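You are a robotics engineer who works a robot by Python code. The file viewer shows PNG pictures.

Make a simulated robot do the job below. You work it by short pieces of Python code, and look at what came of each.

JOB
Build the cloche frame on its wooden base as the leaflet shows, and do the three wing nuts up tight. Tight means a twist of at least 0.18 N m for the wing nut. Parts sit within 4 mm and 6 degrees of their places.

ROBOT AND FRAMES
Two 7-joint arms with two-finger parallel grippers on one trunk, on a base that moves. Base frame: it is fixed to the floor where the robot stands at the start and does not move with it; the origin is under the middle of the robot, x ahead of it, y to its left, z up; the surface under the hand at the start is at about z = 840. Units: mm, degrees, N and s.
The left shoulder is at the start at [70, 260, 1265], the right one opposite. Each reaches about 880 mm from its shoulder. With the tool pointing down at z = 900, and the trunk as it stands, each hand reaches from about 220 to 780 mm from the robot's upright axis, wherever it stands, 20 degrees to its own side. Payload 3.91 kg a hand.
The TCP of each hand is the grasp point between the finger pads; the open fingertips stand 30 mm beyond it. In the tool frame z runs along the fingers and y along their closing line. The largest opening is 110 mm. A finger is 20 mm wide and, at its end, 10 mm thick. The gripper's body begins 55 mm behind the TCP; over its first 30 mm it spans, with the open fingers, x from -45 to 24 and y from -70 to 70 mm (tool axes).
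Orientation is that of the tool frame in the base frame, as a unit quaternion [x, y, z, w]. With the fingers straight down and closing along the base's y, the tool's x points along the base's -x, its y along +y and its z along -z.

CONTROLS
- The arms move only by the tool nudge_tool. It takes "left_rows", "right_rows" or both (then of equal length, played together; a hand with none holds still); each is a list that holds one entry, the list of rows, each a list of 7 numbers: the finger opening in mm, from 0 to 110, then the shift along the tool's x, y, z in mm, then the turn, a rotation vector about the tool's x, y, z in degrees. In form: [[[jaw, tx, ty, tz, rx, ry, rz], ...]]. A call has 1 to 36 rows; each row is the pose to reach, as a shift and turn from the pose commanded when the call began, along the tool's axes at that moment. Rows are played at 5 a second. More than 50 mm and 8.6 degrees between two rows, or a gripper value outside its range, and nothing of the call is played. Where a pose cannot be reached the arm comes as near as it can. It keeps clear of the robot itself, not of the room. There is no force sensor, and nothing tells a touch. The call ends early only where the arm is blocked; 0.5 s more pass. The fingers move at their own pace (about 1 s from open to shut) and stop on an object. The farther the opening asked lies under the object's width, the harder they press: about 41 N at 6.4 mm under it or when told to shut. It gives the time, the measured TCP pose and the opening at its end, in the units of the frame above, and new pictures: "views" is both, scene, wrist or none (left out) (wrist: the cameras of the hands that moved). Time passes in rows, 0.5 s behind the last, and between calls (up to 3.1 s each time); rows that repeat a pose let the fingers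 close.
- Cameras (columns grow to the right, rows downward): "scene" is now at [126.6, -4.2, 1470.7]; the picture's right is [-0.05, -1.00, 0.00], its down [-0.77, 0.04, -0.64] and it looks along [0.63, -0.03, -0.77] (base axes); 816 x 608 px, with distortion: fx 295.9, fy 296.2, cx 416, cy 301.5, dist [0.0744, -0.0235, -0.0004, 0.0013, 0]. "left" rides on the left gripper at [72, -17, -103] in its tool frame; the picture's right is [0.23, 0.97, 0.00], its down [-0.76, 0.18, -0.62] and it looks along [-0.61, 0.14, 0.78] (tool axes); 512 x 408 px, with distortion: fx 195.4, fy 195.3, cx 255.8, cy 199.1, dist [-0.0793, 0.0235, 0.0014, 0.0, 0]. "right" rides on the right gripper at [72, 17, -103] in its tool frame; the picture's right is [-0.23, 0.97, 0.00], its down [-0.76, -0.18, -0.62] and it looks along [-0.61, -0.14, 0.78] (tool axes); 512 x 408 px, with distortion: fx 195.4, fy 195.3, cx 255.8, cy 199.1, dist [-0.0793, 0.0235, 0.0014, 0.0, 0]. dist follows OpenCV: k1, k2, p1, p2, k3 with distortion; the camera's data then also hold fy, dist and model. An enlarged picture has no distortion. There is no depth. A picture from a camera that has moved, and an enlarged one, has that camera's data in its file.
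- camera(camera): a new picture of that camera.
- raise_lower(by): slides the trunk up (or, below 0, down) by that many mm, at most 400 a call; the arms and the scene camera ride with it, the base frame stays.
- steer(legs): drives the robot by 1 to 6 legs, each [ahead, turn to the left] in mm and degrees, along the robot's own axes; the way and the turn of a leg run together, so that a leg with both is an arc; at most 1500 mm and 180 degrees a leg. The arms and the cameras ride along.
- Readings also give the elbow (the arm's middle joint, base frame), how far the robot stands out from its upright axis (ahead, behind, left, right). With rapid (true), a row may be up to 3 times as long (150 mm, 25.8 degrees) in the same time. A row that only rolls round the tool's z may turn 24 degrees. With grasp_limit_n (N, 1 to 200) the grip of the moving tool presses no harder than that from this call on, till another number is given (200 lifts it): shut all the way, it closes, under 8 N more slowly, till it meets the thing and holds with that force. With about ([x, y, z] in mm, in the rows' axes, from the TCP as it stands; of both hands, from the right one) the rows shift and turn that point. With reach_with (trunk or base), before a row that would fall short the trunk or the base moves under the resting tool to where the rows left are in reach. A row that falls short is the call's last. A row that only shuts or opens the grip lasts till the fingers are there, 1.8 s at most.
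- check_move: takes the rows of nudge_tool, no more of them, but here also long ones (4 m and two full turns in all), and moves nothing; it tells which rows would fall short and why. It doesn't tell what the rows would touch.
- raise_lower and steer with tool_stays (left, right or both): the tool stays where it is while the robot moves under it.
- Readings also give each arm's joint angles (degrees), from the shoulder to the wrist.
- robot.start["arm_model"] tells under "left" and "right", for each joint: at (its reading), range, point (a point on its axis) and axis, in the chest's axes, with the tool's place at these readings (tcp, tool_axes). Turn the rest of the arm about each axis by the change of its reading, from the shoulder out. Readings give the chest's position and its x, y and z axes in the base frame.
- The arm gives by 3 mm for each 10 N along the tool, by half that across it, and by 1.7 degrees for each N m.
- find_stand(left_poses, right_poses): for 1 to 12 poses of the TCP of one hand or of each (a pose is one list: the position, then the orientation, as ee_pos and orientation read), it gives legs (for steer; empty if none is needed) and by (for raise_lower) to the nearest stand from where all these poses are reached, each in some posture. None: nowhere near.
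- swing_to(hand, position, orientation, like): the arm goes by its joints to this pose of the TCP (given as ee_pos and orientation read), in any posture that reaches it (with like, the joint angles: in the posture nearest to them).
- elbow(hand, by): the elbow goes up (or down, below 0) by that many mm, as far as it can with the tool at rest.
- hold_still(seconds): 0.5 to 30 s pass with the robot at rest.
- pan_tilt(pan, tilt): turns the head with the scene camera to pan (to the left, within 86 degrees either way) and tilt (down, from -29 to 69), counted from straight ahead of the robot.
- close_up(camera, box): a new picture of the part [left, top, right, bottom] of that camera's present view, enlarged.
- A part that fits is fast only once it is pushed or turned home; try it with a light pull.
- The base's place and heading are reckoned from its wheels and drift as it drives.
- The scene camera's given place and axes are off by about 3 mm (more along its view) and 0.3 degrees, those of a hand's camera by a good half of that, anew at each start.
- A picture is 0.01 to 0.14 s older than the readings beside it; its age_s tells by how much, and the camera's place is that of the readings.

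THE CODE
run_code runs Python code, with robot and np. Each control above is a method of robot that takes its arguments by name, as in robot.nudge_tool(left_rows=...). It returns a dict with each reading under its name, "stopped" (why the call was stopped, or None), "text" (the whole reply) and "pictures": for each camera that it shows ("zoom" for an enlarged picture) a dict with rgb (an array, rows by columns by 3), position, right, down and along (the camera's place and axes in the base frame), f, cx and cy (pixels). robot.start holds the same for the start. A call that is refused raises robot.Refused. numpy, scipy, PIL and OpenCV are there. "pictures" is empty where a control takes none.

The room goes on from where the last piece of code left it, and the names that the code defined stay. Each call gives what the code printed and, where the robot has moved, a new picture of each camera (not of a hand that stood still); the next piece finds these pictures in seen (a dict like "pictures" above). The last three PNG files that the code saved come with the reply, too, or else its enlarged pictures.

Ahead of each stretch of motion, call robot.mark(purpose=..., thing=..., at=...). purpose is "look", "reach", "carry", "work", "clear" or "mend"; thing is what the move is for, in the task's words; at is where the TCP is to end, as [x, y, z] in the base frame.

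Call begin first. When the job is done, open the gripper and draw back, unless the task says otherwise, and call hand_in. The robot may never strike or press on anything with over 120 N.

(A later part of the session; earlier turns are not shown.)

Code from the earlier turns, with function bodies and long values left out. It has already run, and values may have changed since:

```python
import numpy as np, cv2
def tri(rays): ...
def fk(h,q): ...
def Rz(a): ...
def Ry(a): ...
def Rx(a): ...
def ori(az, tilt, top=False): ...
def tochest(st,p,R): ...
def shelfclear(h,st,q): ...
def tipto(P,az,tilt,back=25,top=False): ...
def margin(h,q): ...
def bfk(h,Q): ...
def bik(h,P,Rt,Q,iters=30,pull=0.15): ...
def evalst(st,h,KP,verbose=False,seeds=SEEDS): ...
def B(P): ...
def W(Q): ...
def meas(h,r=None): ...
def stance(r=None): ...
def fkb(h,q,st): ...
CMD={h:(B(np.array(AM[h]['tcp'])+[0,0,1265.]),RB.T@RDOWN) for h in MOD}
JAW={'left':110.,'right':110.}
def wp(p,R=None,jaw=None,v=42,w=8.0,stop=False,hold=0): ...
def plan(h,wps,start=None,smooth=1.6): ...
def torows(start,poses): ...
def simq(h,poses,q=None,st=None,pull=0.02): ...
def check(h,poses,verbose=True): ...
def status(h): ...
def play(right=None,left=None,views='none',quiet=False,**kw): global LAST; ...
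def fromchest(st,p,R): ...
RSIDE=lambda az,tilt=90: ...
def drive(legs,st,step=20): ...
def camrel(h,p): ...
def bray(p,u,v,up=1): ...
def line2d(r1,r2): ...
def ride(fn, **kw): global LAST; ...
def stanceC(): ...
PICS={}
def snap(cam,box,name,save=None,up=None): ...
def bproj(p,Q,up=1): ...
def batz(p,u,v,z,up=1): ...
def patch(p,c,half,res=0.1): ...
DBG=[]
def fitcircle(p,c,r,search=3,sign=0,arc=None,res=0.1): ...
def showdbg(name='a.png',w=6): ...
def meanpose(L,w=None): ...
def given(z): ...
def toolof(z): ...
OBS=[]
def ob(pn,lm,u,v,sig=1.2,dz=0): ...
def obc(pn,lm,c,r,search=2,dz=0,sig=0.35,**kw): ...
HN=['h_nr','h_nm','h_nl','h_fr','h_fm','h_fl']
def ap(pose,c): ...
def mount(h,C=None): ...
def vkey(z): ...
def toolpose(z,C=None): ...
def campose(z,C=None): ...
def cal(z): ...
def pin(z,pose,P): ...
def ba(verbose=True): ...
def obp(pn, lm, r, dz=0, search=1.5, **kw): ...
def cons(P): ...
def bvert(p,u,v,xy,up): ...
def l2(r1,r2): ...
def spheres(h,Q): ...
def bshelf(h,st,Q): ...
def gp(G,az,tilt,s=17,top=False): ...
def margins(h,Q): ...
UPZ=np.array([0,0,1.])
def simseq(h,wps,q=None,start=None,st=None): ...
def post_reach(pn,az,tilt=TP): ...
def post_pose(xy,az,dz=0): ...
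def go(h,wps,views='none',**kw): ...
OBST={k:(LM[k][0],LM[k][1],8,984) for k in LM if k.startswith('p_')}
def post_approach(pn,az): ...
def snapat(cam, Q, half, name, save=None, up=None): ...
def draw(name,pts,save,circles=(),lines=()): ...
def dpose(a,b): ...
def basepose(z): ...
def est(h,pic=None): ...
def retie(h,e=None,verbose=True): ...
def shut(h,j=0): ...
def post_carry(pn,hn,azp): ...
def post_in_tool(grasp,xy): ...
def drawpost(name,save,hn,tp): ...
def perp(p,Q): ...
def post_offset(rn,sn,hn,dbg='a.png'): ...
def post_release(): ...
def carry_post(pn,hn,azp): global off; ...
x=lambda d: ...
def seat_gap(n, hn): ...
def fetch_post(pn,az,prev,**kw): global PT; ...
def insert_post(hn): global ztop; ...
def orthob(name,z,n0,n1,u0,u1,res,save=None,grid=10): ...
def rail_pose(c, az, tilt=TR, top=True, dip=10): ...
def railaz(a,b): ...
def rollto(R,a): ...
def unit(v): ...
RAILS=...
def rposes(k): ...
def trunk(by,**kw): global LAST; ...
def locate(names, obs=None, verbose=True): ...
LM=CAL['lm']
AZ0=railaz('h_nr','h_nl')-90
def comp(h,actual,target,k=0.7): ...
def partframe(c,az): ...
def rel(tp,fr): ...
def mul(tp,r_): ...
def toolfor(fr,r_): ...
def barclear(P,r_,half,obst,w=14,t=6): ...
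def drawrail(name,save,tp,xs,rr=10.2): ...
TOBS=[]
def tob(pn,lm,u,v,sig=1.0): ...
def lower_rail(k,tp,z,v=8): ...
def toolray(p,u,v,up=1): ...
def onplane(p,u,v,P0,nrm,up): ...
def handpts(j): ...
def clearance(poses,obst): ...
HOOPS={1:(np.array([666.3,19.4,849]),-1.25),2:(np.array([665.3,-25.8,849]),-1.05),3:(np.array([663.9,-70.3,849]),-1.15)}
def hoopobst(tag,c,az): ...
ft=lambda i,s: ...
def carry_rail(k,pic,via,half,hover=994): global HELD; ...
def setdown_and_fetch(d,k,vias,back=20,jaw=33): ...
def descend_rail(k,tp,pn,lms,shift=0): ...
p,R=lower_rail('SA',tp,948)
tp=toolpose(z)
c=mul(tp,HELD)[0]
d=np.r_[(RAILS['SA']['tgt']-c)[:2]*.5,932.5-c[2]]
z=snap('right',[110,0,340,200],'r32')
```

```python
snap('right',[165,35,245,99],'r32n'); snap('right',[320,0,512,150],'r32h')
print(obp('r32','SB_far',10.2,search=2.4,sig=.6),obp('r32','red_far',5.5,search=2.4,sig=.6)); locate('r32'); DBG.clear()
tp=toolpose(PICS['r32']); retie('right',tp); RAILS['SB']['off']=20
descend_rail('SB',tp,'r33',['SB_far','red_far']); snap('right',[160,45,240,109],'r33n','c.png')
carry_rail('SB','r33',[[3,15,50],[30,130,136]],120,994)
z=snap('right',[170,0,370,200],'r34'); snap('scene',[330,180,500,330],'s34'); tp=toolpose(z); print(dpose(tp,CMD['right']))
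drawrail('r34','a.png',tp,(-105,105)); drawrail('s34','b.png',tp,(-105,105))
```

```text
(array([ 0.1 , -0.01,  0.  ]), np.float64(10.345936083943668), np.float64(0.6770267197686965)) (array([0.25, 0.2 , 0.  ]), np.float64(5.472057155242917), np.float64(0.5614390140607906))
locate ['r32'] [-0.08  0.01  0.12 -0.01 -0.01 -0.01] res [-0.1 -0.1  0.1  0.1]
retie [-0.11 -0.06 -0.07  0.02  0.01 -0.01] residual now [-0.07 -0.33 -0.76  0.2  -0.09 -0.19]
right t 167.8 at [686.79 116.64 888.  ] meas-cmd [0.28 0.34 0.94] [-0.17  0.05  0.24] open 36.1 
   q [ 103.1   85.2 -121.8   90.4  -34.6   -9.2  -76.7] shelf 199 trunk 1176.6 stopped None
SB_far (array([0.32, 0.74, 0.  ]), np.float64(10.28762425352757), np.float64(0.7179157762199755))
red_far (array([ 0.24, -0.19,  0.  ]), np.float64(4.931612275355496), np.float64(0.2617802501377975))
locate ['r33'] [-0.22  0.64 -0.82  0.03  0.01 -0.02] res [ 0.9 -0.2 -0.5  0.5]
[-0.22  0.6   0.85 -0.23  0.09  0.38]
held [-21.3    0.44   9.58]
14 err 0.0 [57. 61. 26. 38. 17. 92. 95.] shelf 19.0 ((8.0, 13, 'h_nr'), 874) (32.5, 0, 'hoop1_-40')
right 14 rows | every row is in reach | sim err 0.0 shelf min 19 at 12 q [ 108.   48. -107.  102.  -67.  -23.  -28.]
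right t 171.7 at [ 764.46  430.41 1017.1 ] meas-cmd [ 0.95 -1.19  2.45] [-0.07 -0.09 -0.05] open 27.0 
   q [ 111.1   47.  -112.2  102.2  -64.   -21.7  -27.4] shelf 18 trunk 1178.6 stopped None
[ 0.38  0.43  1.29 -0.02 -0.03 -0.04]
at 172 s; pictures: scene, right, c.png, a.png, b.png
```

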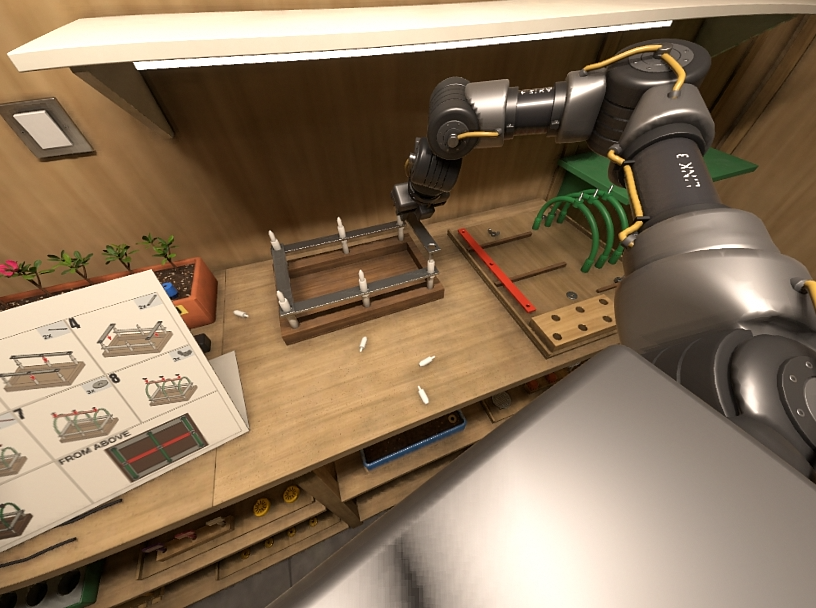

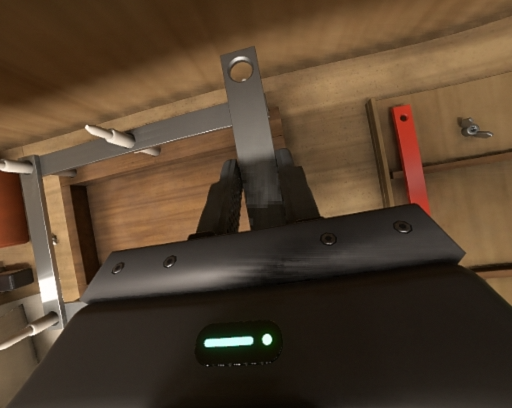

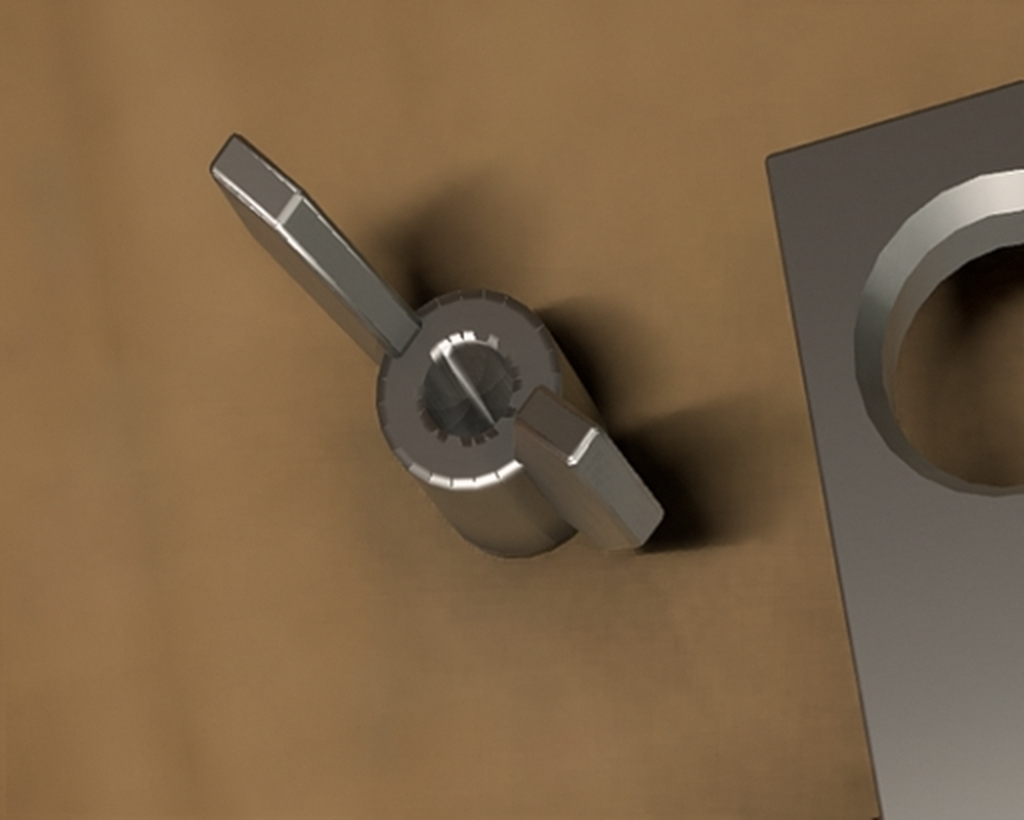

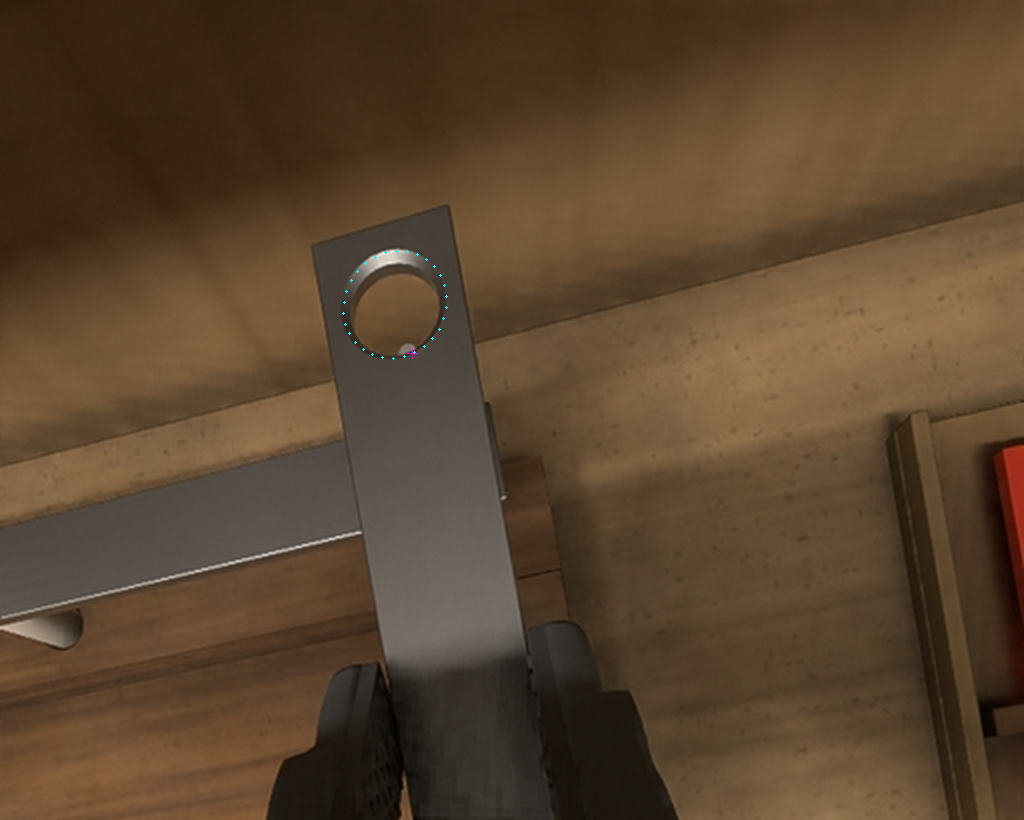

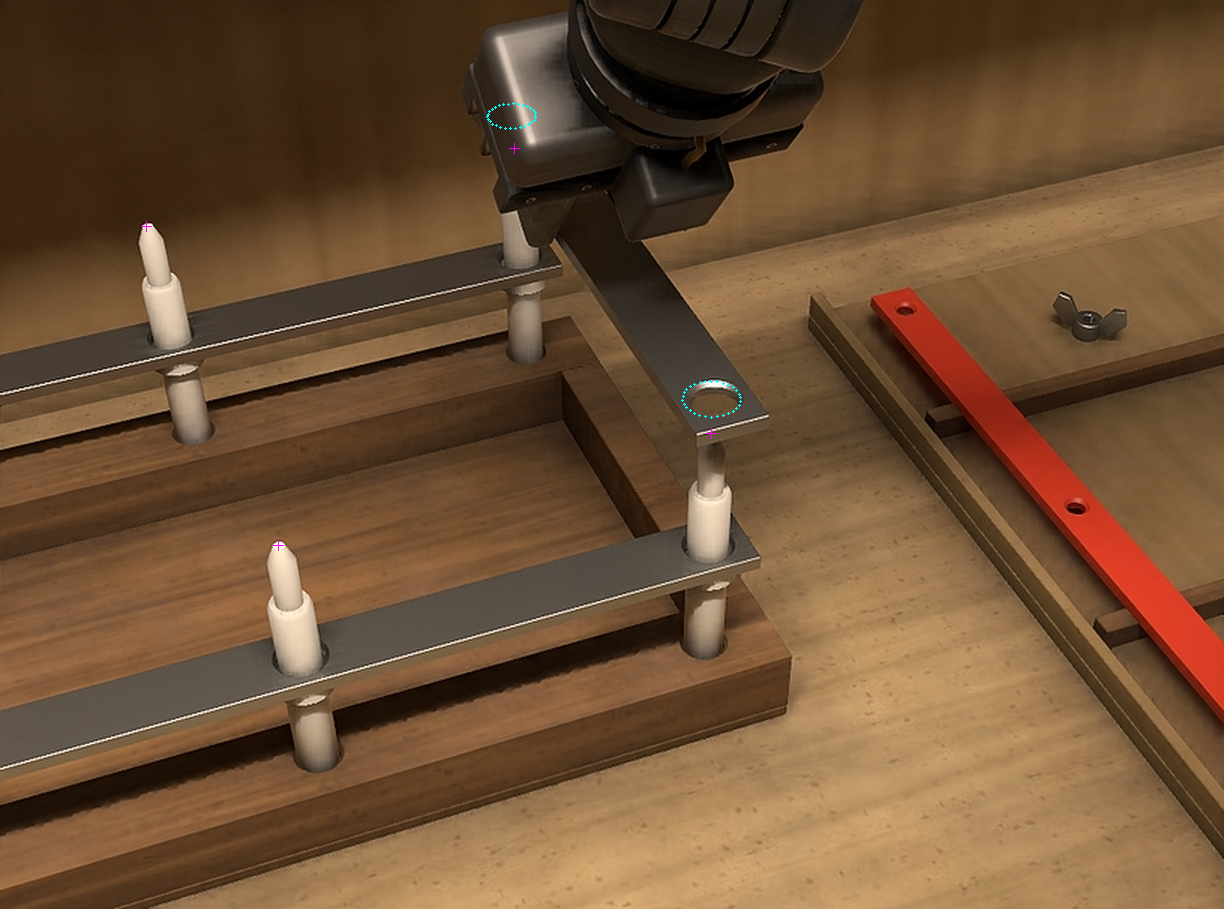

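```python
tob('r34','t_fr',407,352); locate('r34',TOBS); tp=toolpose(PICS['r34']); retie('right',tp)
p,R=lower_rail('SB',tp,948)
go('right',[wp(p+UPZ*36,R,v=6),wp(p+UPZ*14,v=10),wp(p,v=5)])
z=snap('right',[170,0,370,200],'r35'); snap('scene',[330,180,500,330],'s35'); tp=toolpose(z); cSB=mul(tp,HELD)[0]; print(dpose(tp,CMD['right']),cSB); drawrail('s35','b.png',tp,(-105,105))
def corner_pose(P,az,tilt,top=False):
    R=ori(az,tilt,top); return np.array(P,float)-R@np.array([-10 if top else 10,0,30]),R
TG=[(LM['h_n'+k]+LM['h_f'+k])/2 for k in 'lmr']; print(TG)
for zt in(1178,1250):
  for tl in(50,58):
    st=stance()[:3]+(zt,); print('trunk',zt,'tilt',tl)
    for i,azs in((1,(15,30)),(2,(10,25)),(3,(5,20))):
      for az in azs:
        p,R=corner_pose(HOOPS[i][0]+UPZ*148,az,tl); p2,R2=corner_pose([*TG[i-1][:2],849+148+138],az,tl)
        q=bik('right',*[a[None] for a in tochest(st,p,R)],np.array([[100,95,-112,90,-35,-10,100.]]),pull=0.0)[0][0]
        P,Q,E,S=simseq('right',[wp(p+UPZ*40),wp(p+[30,250,140]),wp(p2,stop=True),wp(p2-UPZ*35)],q,(p,R),st)
        print('  ',i,az,'err %.0f'%E.max(),margins('right',Q).round(),'shelf %.0f'%S.min(),Q[0].round(),Q[-1].round())
```

```text
locate ['r34'] [-0.31  0.87  0.01 -0.02 -0.01  0.01] res [0.3 0. ]
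retie [ 0.02 -0.11  0.12  0.   -0.01 -0.  ] residual now [ 0.11 -0.32  0.95 -0.03 -0.02 -0.05]
right t 173.9 at [764.82 431.95 967.3 ] meas-cmd [ 1.41  0.08 -0.54] [-0.11  0.01 -0.1 ] open 27.0 
   q [ 105.2   47.2 -113.1  101.8  -59.2  -26.4  -29. ] shelf 61 trunk 1178.6 stopped None
[ 0.7   1.32 -1.26 -0.13 -0.01 -0.09] [753.19 433.22 945.93]
[array([758.76, 751.62, 874.67]), array([755.74, 591.64, 874.67]), array([752.59, 431.65, 874.67])]
trunk 1178 tilt 50
   1 15 err 0 [53. 34. 51. 26.  7. 88. 10.] shelf 26 [107.  96. -95.  73. -55.  17.  68.] [112.  11. -96.  90. -74. -27. 162.]
   1 30 err 0 [58. 42. 55. 30. 11. 82. 31.] shelf 20 [104.  87. -92.  50. -69.  33.  42.] [107.  19. -90.  93. -65. -24. 141.]
   2 10 err 0 [52. 52. 49. 27.  5. 88.  8.] shelf 26 [106.  94. -94.  64. -56.  18.  65.] [114.  33. -98. 108. -76. -27. 164.]
   2 25 err 0 [57. 57. 47. 27.  7. 76. 33.] shelf 24 [ 109.   79. -100.   29.  -73.   39.   32.] [106.  41. -86. 108. -68. -23. 139.]
   3 5 err 0 [53. 53. 53. 30.  5. 89. 22.] shelf 27 [106.  92. -93.  53. -57.  19.  62.] [113.  55. -94. 114. -75. -26. 150.]
   3 20 err 0 [48. 57. 19. 19.  5. 57. 46.] shelf 26 [ 115.   75. -128.   21.  -57.   58.   45.] [ 99.  61. -74. 111. -71. -19. 125.]
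trunk 1178 tilt 58
   1 15 err 0 [56. 35. 48. 20.  7. 76.  6.] shelf 40 [105. 100. -99.  78. -41.  21.  71.] [108.  13. -94.  96. -75. -39. 165.]
   1 30 err 0 [60. 45. 52. 25. 21. 74. 30.] shelf 32 [100.  92. -95.  58. -53.  41.  51.] [104.  22. -89. 100. -60. -35. 140.]
   2 10 err 0 [55. 47. 48. 21.  6. 76.  5.] shelf 42 [104.  99. -99.  70. -41.  22.  70.] [111.  34. -96. 114. -77. -39. 167.]
   2 25 err 0 [59. 51. 52. 25. 20. 71. 33.] shelf 38 [100.  88. -95.  44. -57.  44.  45.] [105.  44. -89. 114. -60. -32. 138.]
   3 5 err 0 [58. 47. 48. 24.  7. 78. 21.] shelf 45 [104.  97. -99.  62. -41.  23.  69.] [108.  58. -90. 120. -73. -37. 150.]
   3 20 err 0 [54. 51. 38. 23. 18. 61. 46.] shelf 38 [ 107.   81. -109.   25.  -56.   54.   42.] [107.  66. -91. 117. -54. -24. 124.]
trunk 1250 tilt 50
   1 15 err 0 [61. 35. 40. 22. 10. 79.  8.] shelf 26 [ 100.   97. -107.   75.  -36.   20.   73.] [103.  12. -96.  92. -72. -36. 162.]
   1 30 err 0 [60. 43. 40. 26. 24. 75. 31.] shelf 13 [  99.   89. -107.   58.  -44.   40.   55.] [101.  20. -95.  96. -58. -30. 140.]
   2 10 err 0 [61. 49. 39. 24.  9. 78.  8.] shelf 26 [ 100.   95. -108.   67.  -36.   23.   73.] [105.  33. -98. 110. -73. -37. 163.]
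   2 25 err 0 [56. 53. 37. 27. 25. 70. 33.] shelf 24 [  99.   87. -110.   47.  -43.   45.   55.] [103.  42. -97. 111. -56. -30. 137.]
   3 5 err 0 [59. 50. 37. 27. 12. 80. 22.] shelf 27 [ 101.   93. -110.   58.  -35.   25.   73.] [104.  57. -96. 116. -68. -35. 148.]
   3 20 err 0 [46. 52. 29. 30. 25. 63. 45.] shelf 26 [  97.   83. -116.   35.  -36.   52.   60.] [ 110.   63. -105.  114.  -49.  -22.  124.]
trunk 1250 tilt 58
   1 15 err 0 [63. 36. 34. 17. 10. 67.  5.] shelf 40 [  99.  100. -113.   77.  -21.   23.   76.] [ 99.  13. -94.  97. -73. -48. 163.]
   1 30 err 0 [62. 46. 33. 22. 30. 69. 32.] shelf 23 [  98.   93. -114.   61.  -24.   46.   65.] [ 99.  23. -96. 102. -50. -41. 137.]
   2 10 err 0 [64. 45. 33. 19.  9. 67.  5.] shelf 42 [ 100.   98. -114.   70.  -20.   25.   78.] [102.  35. -97. 115. -73. -48. 165.]
   2 25 err 0 [57. 48. 28. 23. 34. 66. 35.] shelf 38 [  99.   91. -119.   53.  -19.   49.   70.] [ 102.   45. -100.  116.  -46.  -39.  133.]
   3 5 err 0 [63. 45. 30. 22. 18. 70. 24.] shelf 45 [ 101.   97. -117.   62.  -18.   27.   80.] [100.  60. -95. 121. -61. -45. 145.]
   3 20 err 0 [15. 44.  3. 26. 23. 61. 47.] shelf 38 [ 104.   87. -139.   43.    5.   54.   90.] [ 120.   65. -127.  118.  -29.  -29.  120.]
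at 174 s; pictures: scene, right, b.png
```

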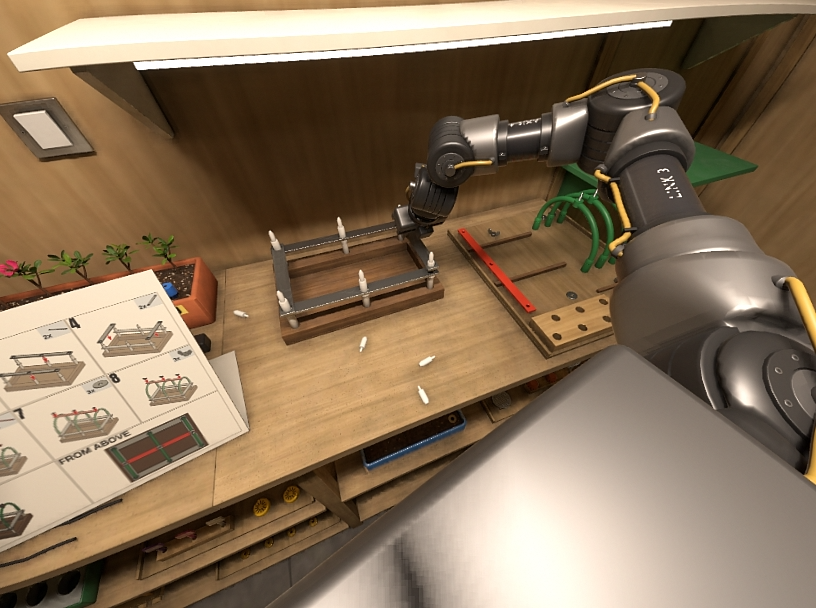

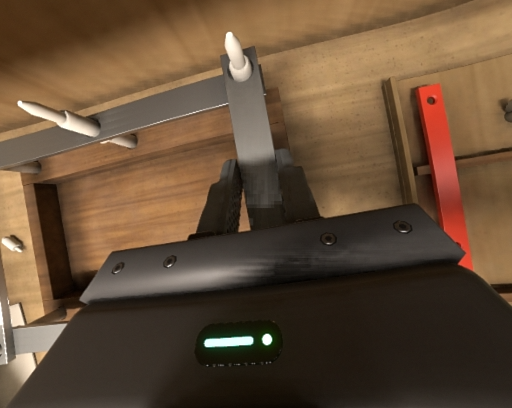

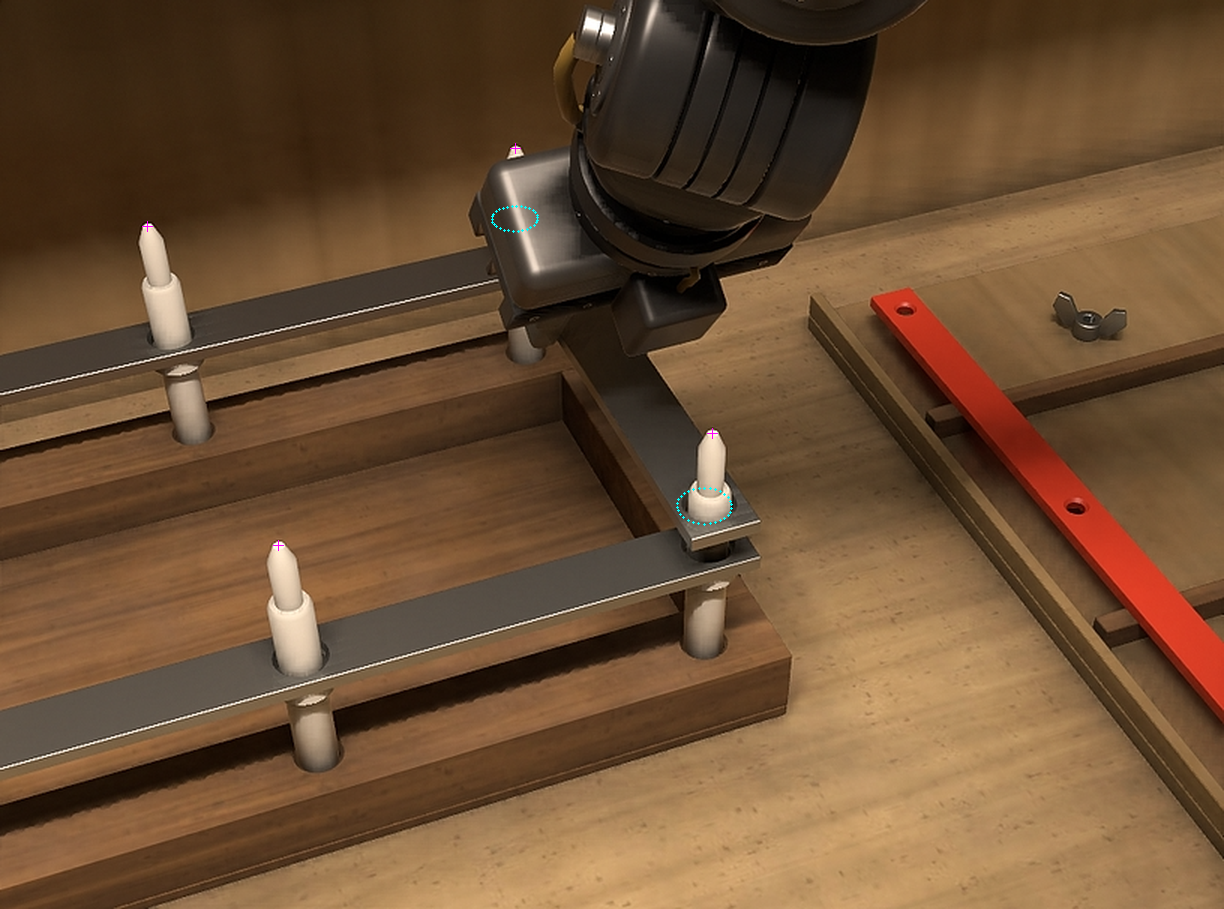

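```python
HT=54; HAZ={1:26,2:20,3:14}
def hoop_grasp(i,c=None):
    c=HOOPS[i][0]+UPZ*146.5 if c is None else c
    return corner_pose(c+UPZ*2+Rz(HAZ[i])@[1.0,0,0],HAZ[i],HT)
p1,R1=CMD['right']; p1=p1+[0,0,932.5-cSB[2]]
P1=plan('right',[wp(p1,v=7)])+[(p1,R1,40)]; JAW['right']=40
p,R=hoop_grasp(1)
P=plan('right',[wp(p1-R1[:,2]*10+UPZ*25,v=25),wp(p1-R1[:,2]*30+UPZ*58),wp([625,230,1060],ori(12,48)@Rz(-90),30,w=8.3),wp(p-R[:,2]*60+UPZ*25,R,24,w=8.3),wp(p-R[:,2]*32+UPZ*6,R,v=18)],start=(p1,R1))
Q,E,S=simq('right',P1+P); print(len(P),E.max(),margins('right',Q).round(),S.min(),clearance(P,OBST)); cm=check('right',P1+P)
assert 'every' in cm['text'] and S.min()>8 and clearance(P,OBST)[0]>3
robot.mark(purpose='reach',thing='hoop',at=[float(x) for x in W(p)])
play(right=P1+P)
def drawhoops(name,save,frames):
    C=[];pts=[];Ls=[]
    for c,A in frames:
        C+=[(c+A@[0,0,146.5],10.5,A),(c+A@[0,0,163],3,A)]+[(c+A@[105*s,0,h_],9.5,A) for s in(-1,1) for h_ in(0,27)]; pts.append(c+A@[0,0,166])
    draw(name,pts,save,C)
z=snap('right',[130,60,350,240],'r36'); print(dpose(toolpose(z),CMD['right'])); HFR=[partframe(*HOOPS[i]) for i in HOOPS]
drawhoops('r36','a.png',HFR); snap('scene',[520,165,660,285],'s36'); drawhoops('s36','b.png',HFR); snap('scene',[255,180,455,350],'s36b'); draw('s36b',[LM['t'+k[1:]] for k in HN],'c.png')
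```

```text
26 1.3160557175069885e-10 [ 53.  46.  34.  23.   9.  84. 123.] 25.093484981364725 (11.5, 25, 'hoop2_0')
right 31 rows | every row is in reach | sim err 0.0 shelf min 25 at 7 q [110.  94. -95.  60. -64.  31.  49.]
right t 180.7 at [ 627.57   -0.01 1047.5 ] meas-cmd [ 0.17 -0.44 -0.53] [-0.16  0.15  0.37] open 24.4 
   q [ 117.    93.9 -100.7   58.8  -66.2   30.7   47.2] shelf 166 trunk 1176.9 stopped None
[ 0.92 -0.67 -1.06 -0.08  0.17  0.33]
at 181 s; pictures: scene, right, a.png, b.png, c.png
```

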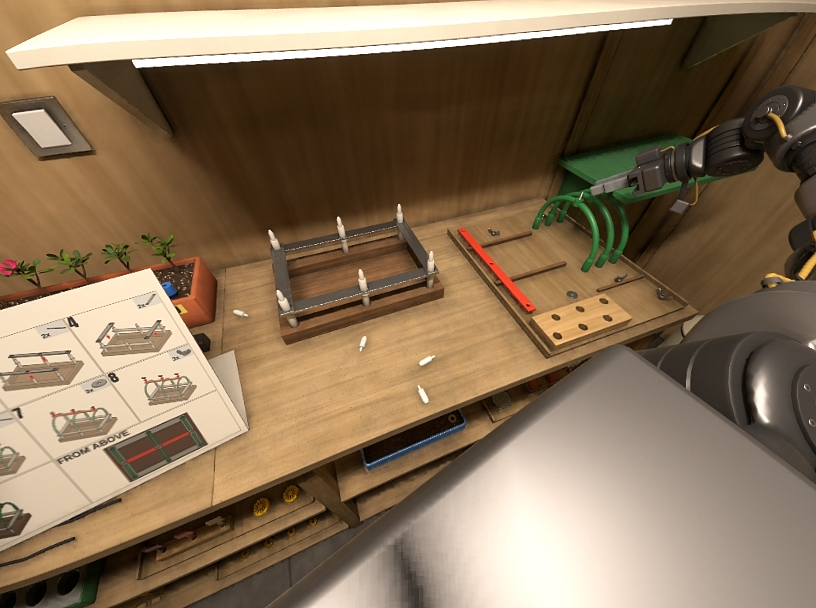

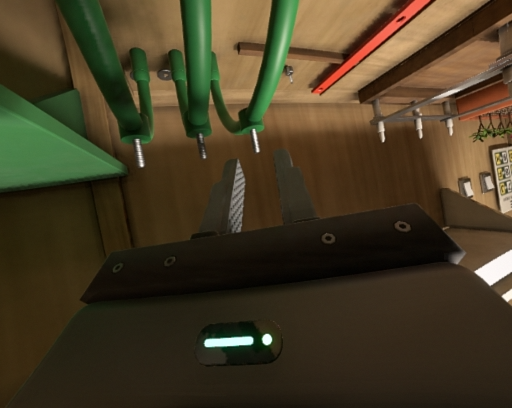

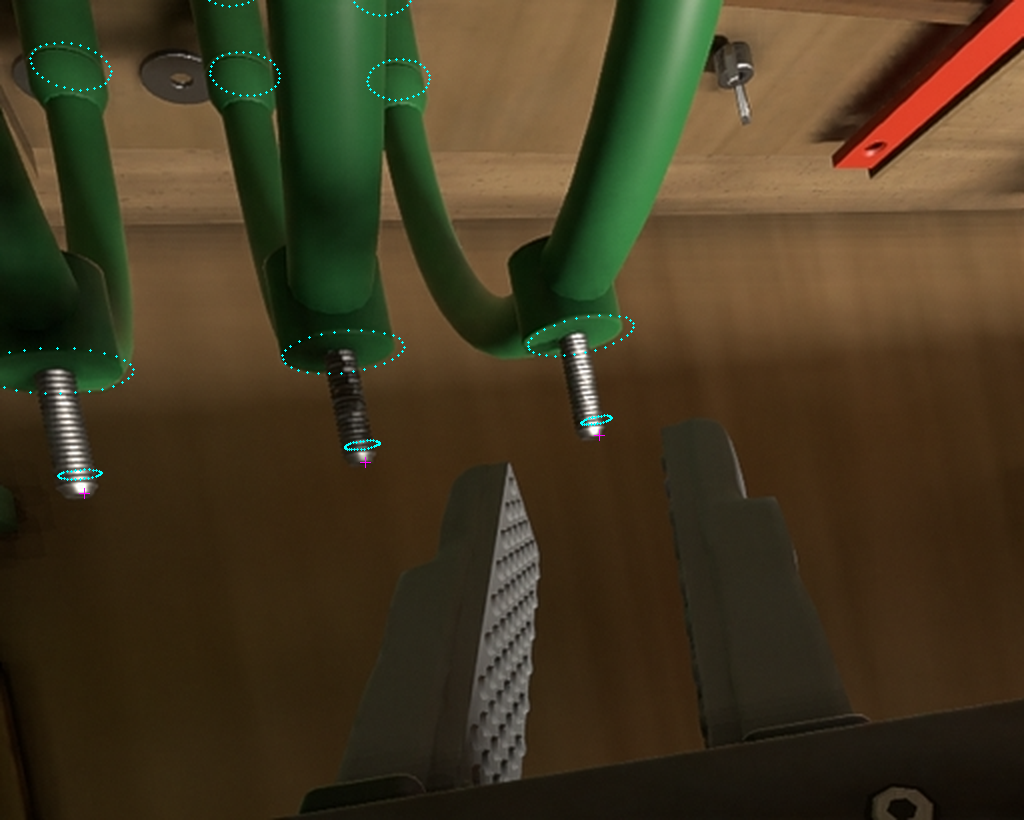

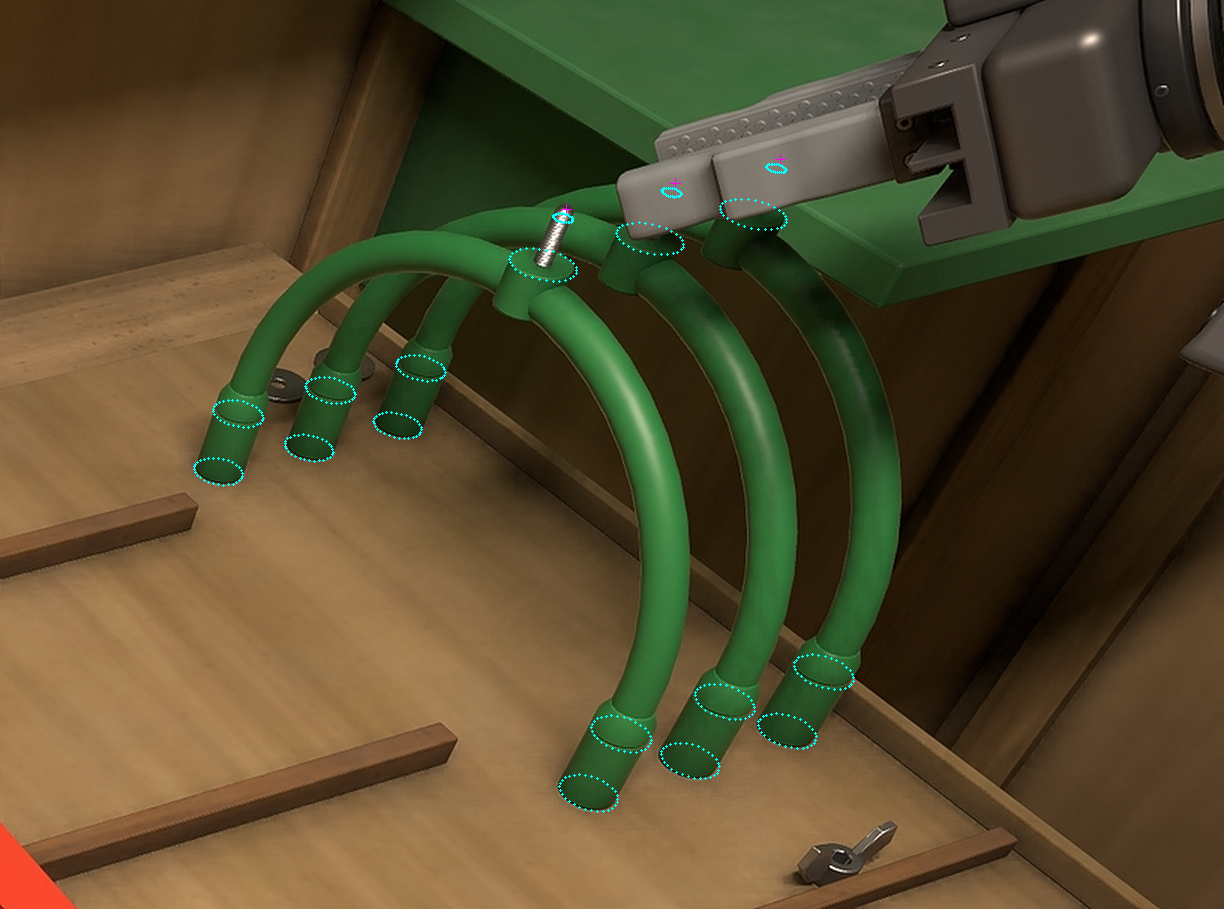

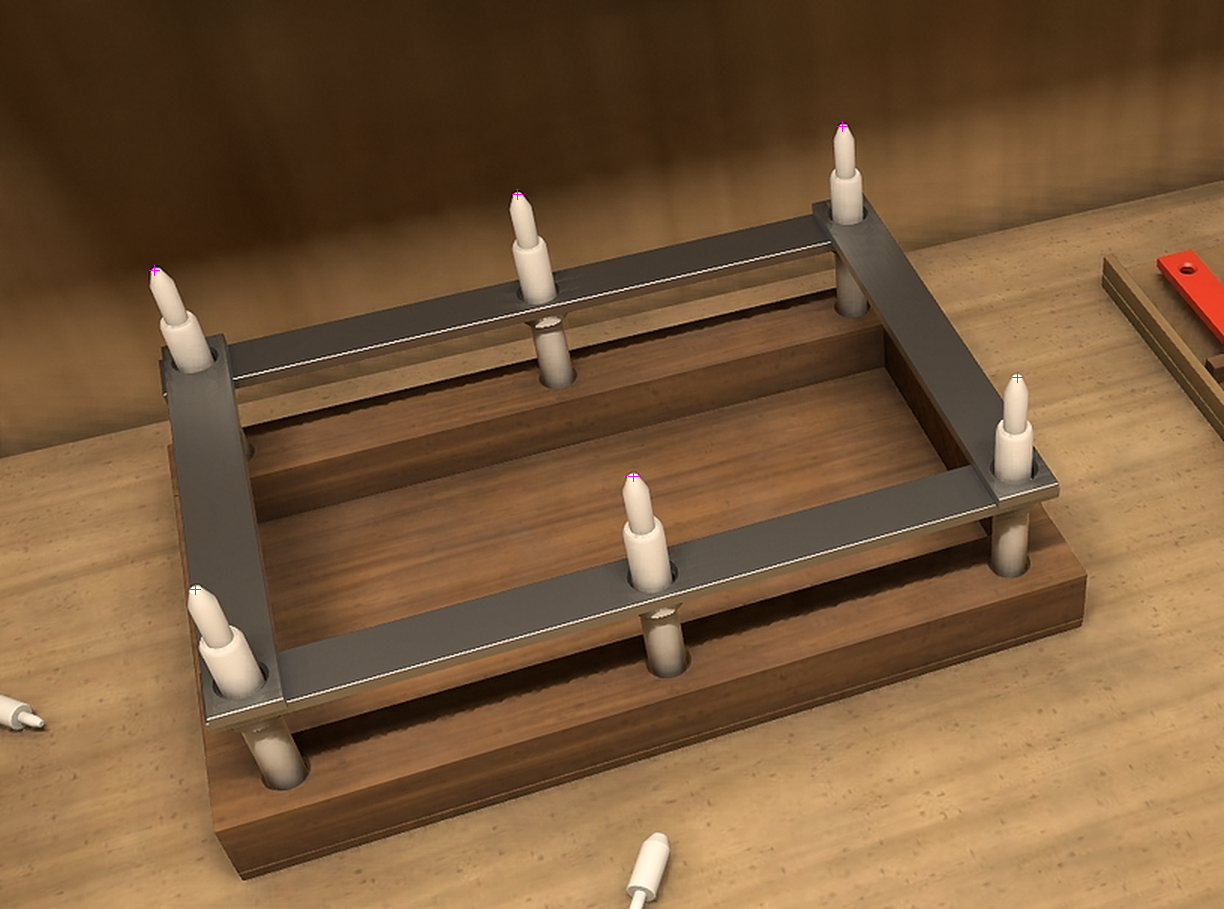

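```python
r36=cal('r36'); s36=cal('s36')
print(obp('r36','red_far',5.5,search=3,sig=.6)); DBG.clear()
print('tip',tri([bray(r36,591,437,2),bray(s36,565,208,1.5)]),'boss',tri([bray(r36,573,336,2),bray(s36,543,264,1.5)]),'old',LM['h1_tip'],LM['h1_boss'])
for nm,a,b in [('h2 boss',(341,353),('s6_rails',(1011,32))),('h3 boss',(57,373),('s_hoops',(844,221))),('h3 tip',(79,497),('s_hoops',(863,167))),('h2 tip',(358,463),('r_hoops',(375,698)))]: print(nm,tri([bray(r36,*a,2),bray(cal(b[0]),*b[1],PICS[b[0]]['up'])]))
print('green corner',tri([bray(s36,887,263,1.5),bray(cal('s_hoops'),1063,375,1.5)]),tri([bray(s36,884,305,1.5),bray(cal('s_hoops'),1043,413,1.5)]))
print('wash2',batz(r36,181,78,851,2),batz(s36,281,383,851,1.5))
snap('right',[225,110,285,158],'r36z','a.png')
```

```text
(array([-1.7 , -1.61,  0.  ]), np.float64(5.157046469898566), np.float64(0.5381313775431742))
tip (array([ 667.78,   18.33, 1014.67]), array([0.18, 0.18])) boss (array([667.1 ,  18.2 , 994.99]), array([0.05, 0.05])) old [ 668.28   18.97 1014.51] [668.4   18.29 994.28]
h2 boss (array([664.97, -26.03, 994.8 ]), array([0.8, 0.8]))
h3 boss (array([664.62, -71.07, 995.37]), array([0.32, 0.32]))
h3 tip (array([ 664.39,  -70.91, 1015.5 ]), array([0.26, 0.26]))
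h2 tip (array([ 666.89,  -26.61, 1014.84]), array([0.34, 0.34]))
green corner (array([ 653.78, -141.28,  965.93]), array([0.74, 0.74])) (array([ 646.81, -139.42,  954.92]), array([0.45, 0.45]))
wash2 [810.19 -45.78 851.  ] [811.29 -45.98 851.  ]
at 181 s; pictures: a.png
```

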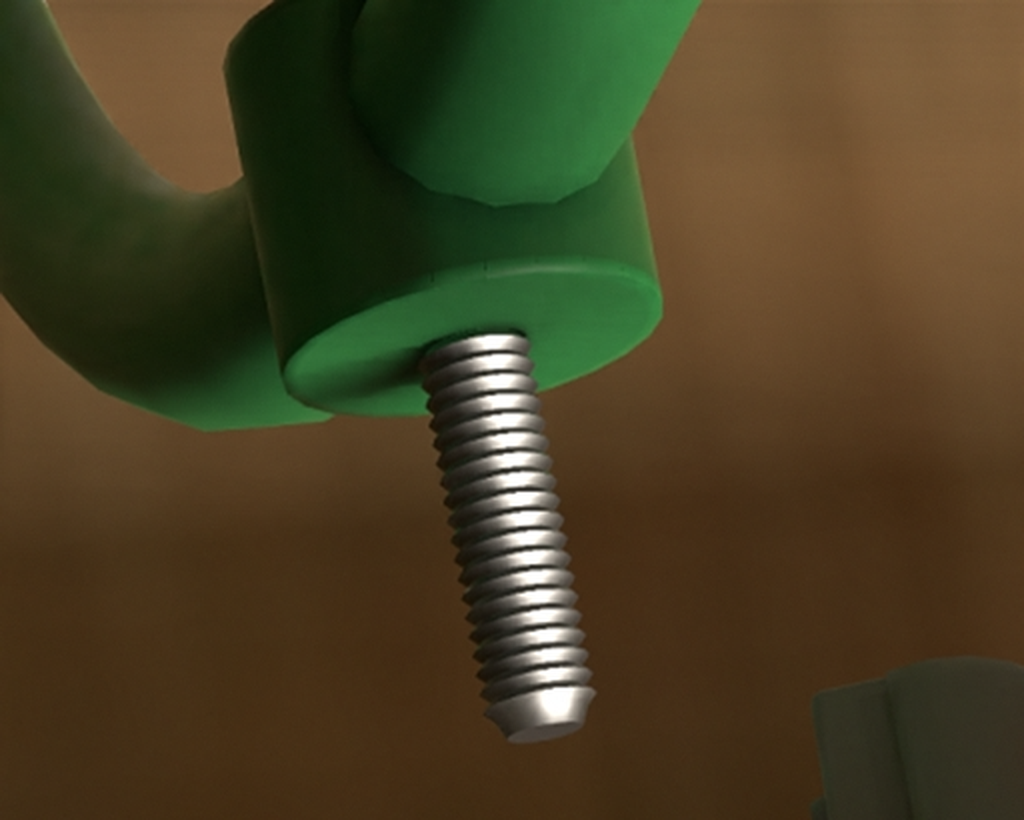

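```python
OBS[:]=[o for o in OBS if o[0]!='r36']
tp=toolpose(PICS['r36']); retie('right',tp)
HOOPS[1]=(np.array([667.2,18.7,849]),HOOPS[1][1]); HOOPS[2]=(np.array([666.0,-26.1,849]),HOOPS[2][1]); HOOPS[3]=(np.array([664.4,-70.7,849]),HOOPS[3][1])
t=hoop_grasp(1,np.array([667.4,18.25,995.])); p,R=comp('right',tp,t,0.7)
go('right',[wp(p,R,18,v=10)])
z=snap('right',[195,95,315,215],'r37'); snap('scene',[555,170,625,230],'s37'); print(dpose(toolpose(z),t)); HFR=[partframe(*HOOPS[i]) for i in HOOPS]
drawhoops('r37','a.png',HFR); drawhoops('s37','b.png',HFR)
```

```text
retie [ 0.03 -0.03 -0.06  0.01  0.01  0.03] residual now [ 0.7  -0.62 -0.95 -0.09  0.16  0.3 ]
right t 182.2 at [ 651.15    9.98 1022.6 ] meas-cmd [-0.13 -1.08 -0.79] [-0.08  0.33  0.02] open 18.7 
   q [ 113.7   92.7 -106.9   61.5  -54.2   32.9   54.5] shelf 173 trunk 1176.9 stopped None
[ 0.29 -1.15  0.   -0.04  0.18 -0.18]
at 182 s; pictures: scene, right, a.png, b.png
```

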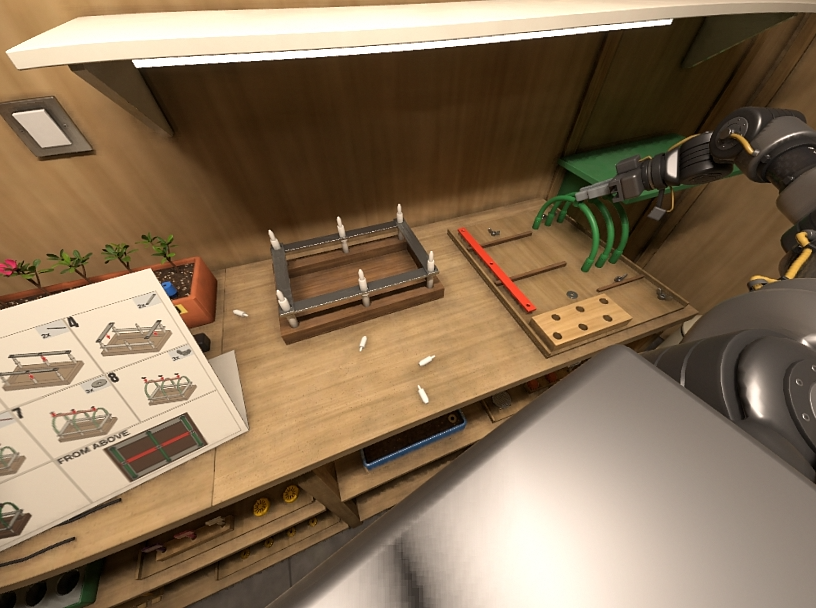

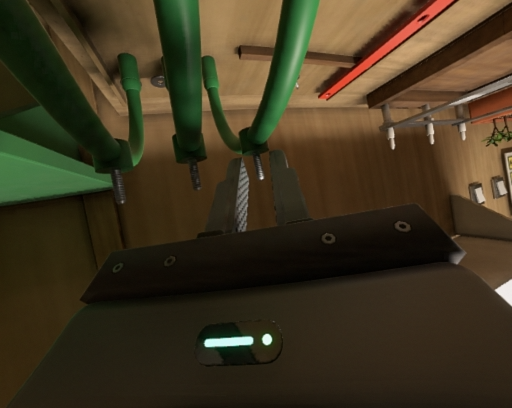

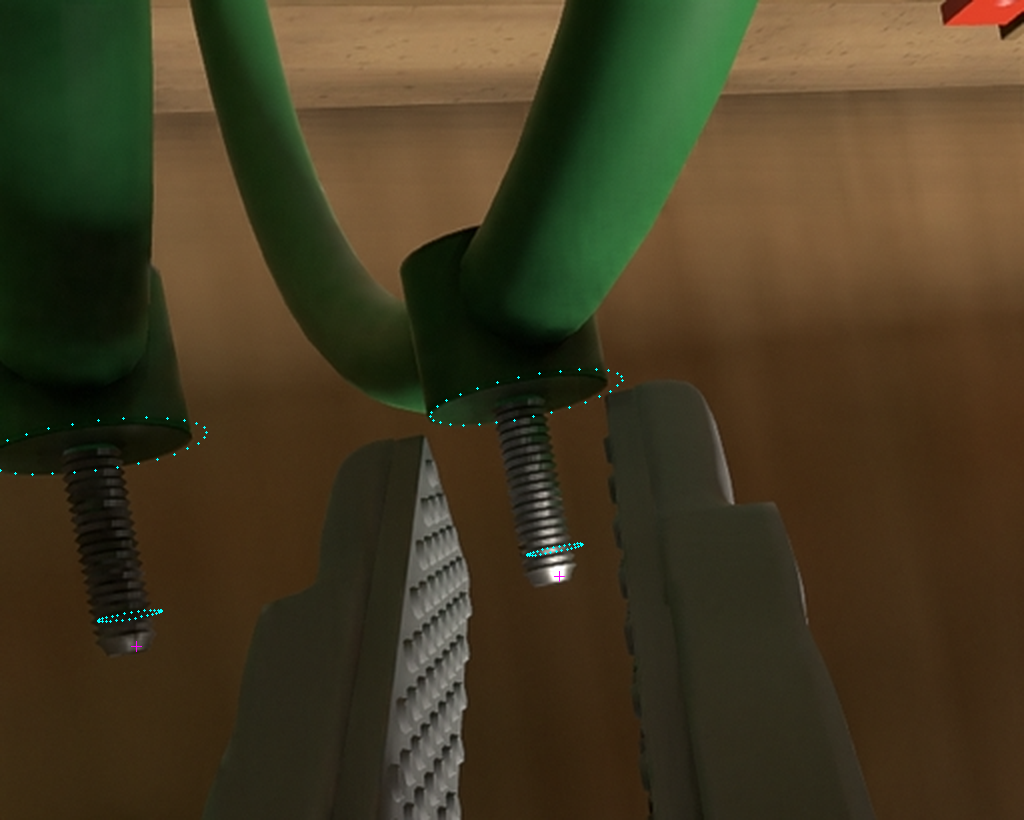

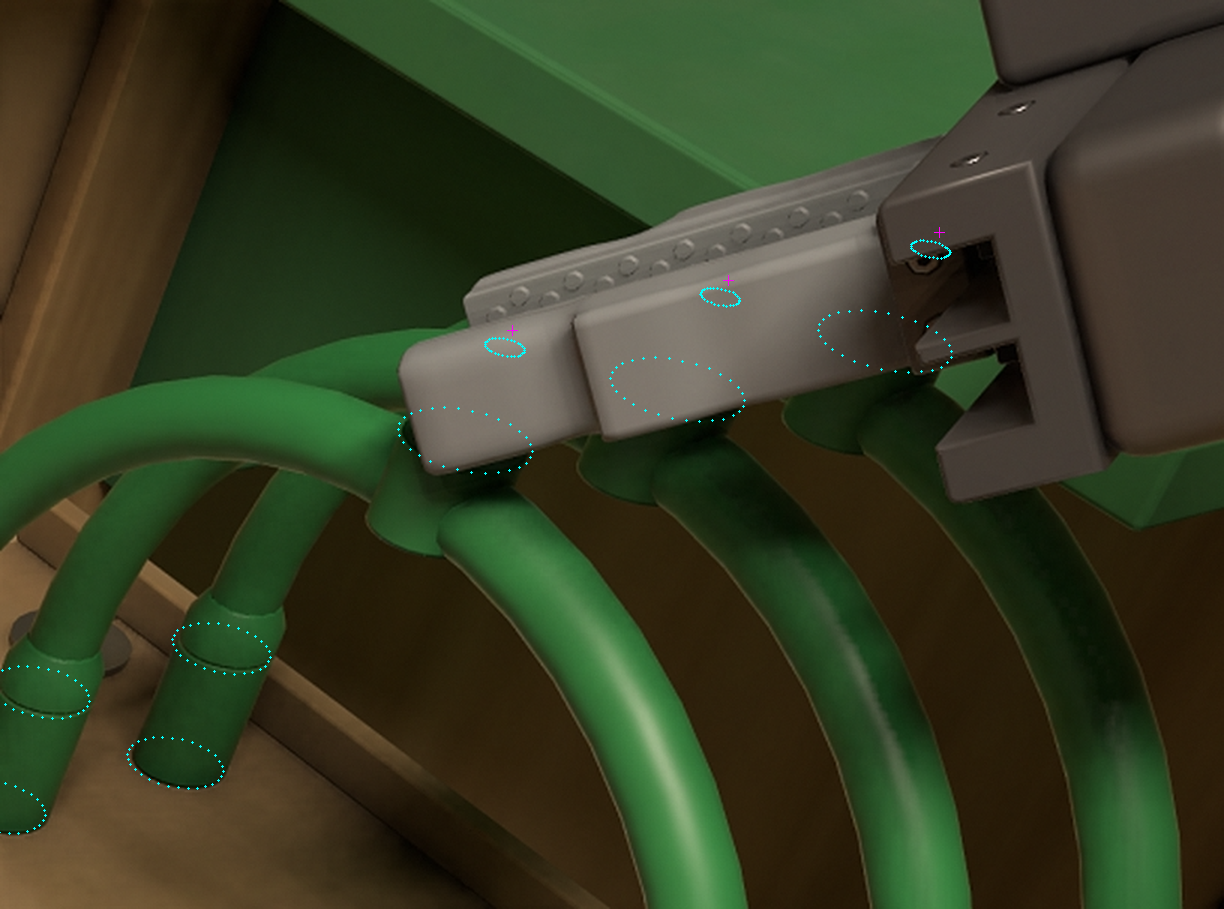

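```python
def hoopclear(P,r_,obst):
    G=np.array([[105*s+x,y,0] for s in(-1,1) for x in(-10,10) for y in(-10,10)]+[[105*np.cos(a),y,35+105*np.sin(a)] for a in np.linspace(0,np.pi,25) for y in(-9,9)]); best=(1e9,)
    for i,(p,R,j) in enumerate(P):
        c,A=mul((p,R),r_); X=G@A.T+c
        for k,(n,u,rr,top) in obst.items():
            d=np.hypot(np.maximum(np.hypot(X[:,0]-n,X[:,1]-u)-rr,0),np.maximum(X[:,2]-top,0)).min()
            if d<best[0]: best=(round(float(d),1),i,k)
    return best
def carry_hoop(i,pic,boss,hover=987):
    global HELD
    tp=toolpose(PICS[pic]); HELD=rel(tp,partframe(np.array(boss)-UPZ*146,HOOPS[i][1])); b=HELD[0]+HELD[1]@[0,0,146]; print('boss in tool',b); HELD=(HELD[0]-[0,b[1],0],HELD[1])
    for k in list(OBST):
        if k.startswith('hoop%d'%i): OBST.pop(k)
    p,R=CMD['right']; p2,R2=toolfor(partframe([*TG[i-1][:2],hover],AZ0),HELD); JAW['right']=0
    P=plan('right',[wp(p+UPZ*10,v=7),wp(p+[0,6,45],v=20),wp([p[0]+35,285,p2[2]+5],v=36),wp(p2+[-3,-30,4],R2,v=36),wp(p2,R2,v=15)],smooth=2.2)
    Q,E,S=simq('right',P); bc=hoopclear(P,HELD,OBST); hc=clearance([(a,b,6) for a,b,c in P],OBST); print(len(P),'err',E.max().round(1),margins('right',Q).round(),'shelf',S.min().round(),bc,hc); cm=check('right',P)
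    assert E.max()<2 and S.min()>8 and bc[0]>5 and hc[0]>4 and 'every' in cm['text']
    robot.mark(purpose='carry',thing='hoop',at=[float(x) for x in W(p2-UPZ*35)])
    play(right=shut('right')+P)
carry_hoop(1,'r37',[667.4,18.25,995.])
z=snap('right',[130,0,370,200],'r38'); tp=toolpose(z); print(dpose(tp,CMD['right']),mul(tp,HELD)[0]-TG[0])
def drawhoop2(name,save,tp):
    c,A=mul(tp,HELD); draw(name,[LM['t'+k[1:]] for k in HN],save,[(c+A@[0,0,146],10,A)]+[(c+A@[105*s,0,h_],9.5,A) for s in(-1,1) for h_ in(0,27)])
snap('scene',[215,190,345,330],'s38'); drawhoop2('r38','a.png',tp); drawhoop2('s38','b.png',tp)
```

```text
boss in tool [11.97  1.19 30.6 ]
28 err 0.0 [50. 41. 41. 26. 19. 83. 23.] shelf 28.0 (8.5, 26, 'h_nl') (10.4, 0, 'hoop2_0')
right 28 rows | every row is in reach | sim err 0.0 shelf min 28 at 20 q [113.  18. -93.  95. -65. -25. 149.]
right t 188.8 at [ 743.82  742.06 1161.7 ] meas-cmd [ 0.9  -1.81  0.98] [ 0.31 -0.    0.11] open 3.9 
   q [ 117.3   17.7 -101.4   95.6  -58.8  -22.2  151.1] shelf 32 trunk 1177.3 stopped None
[ 1.09 -1.44  0.76  0.33 -0.03  0.19] [  1.14  -0.37 113.15]
at 189 s; pictures: scene, right, a.png, b.png
```

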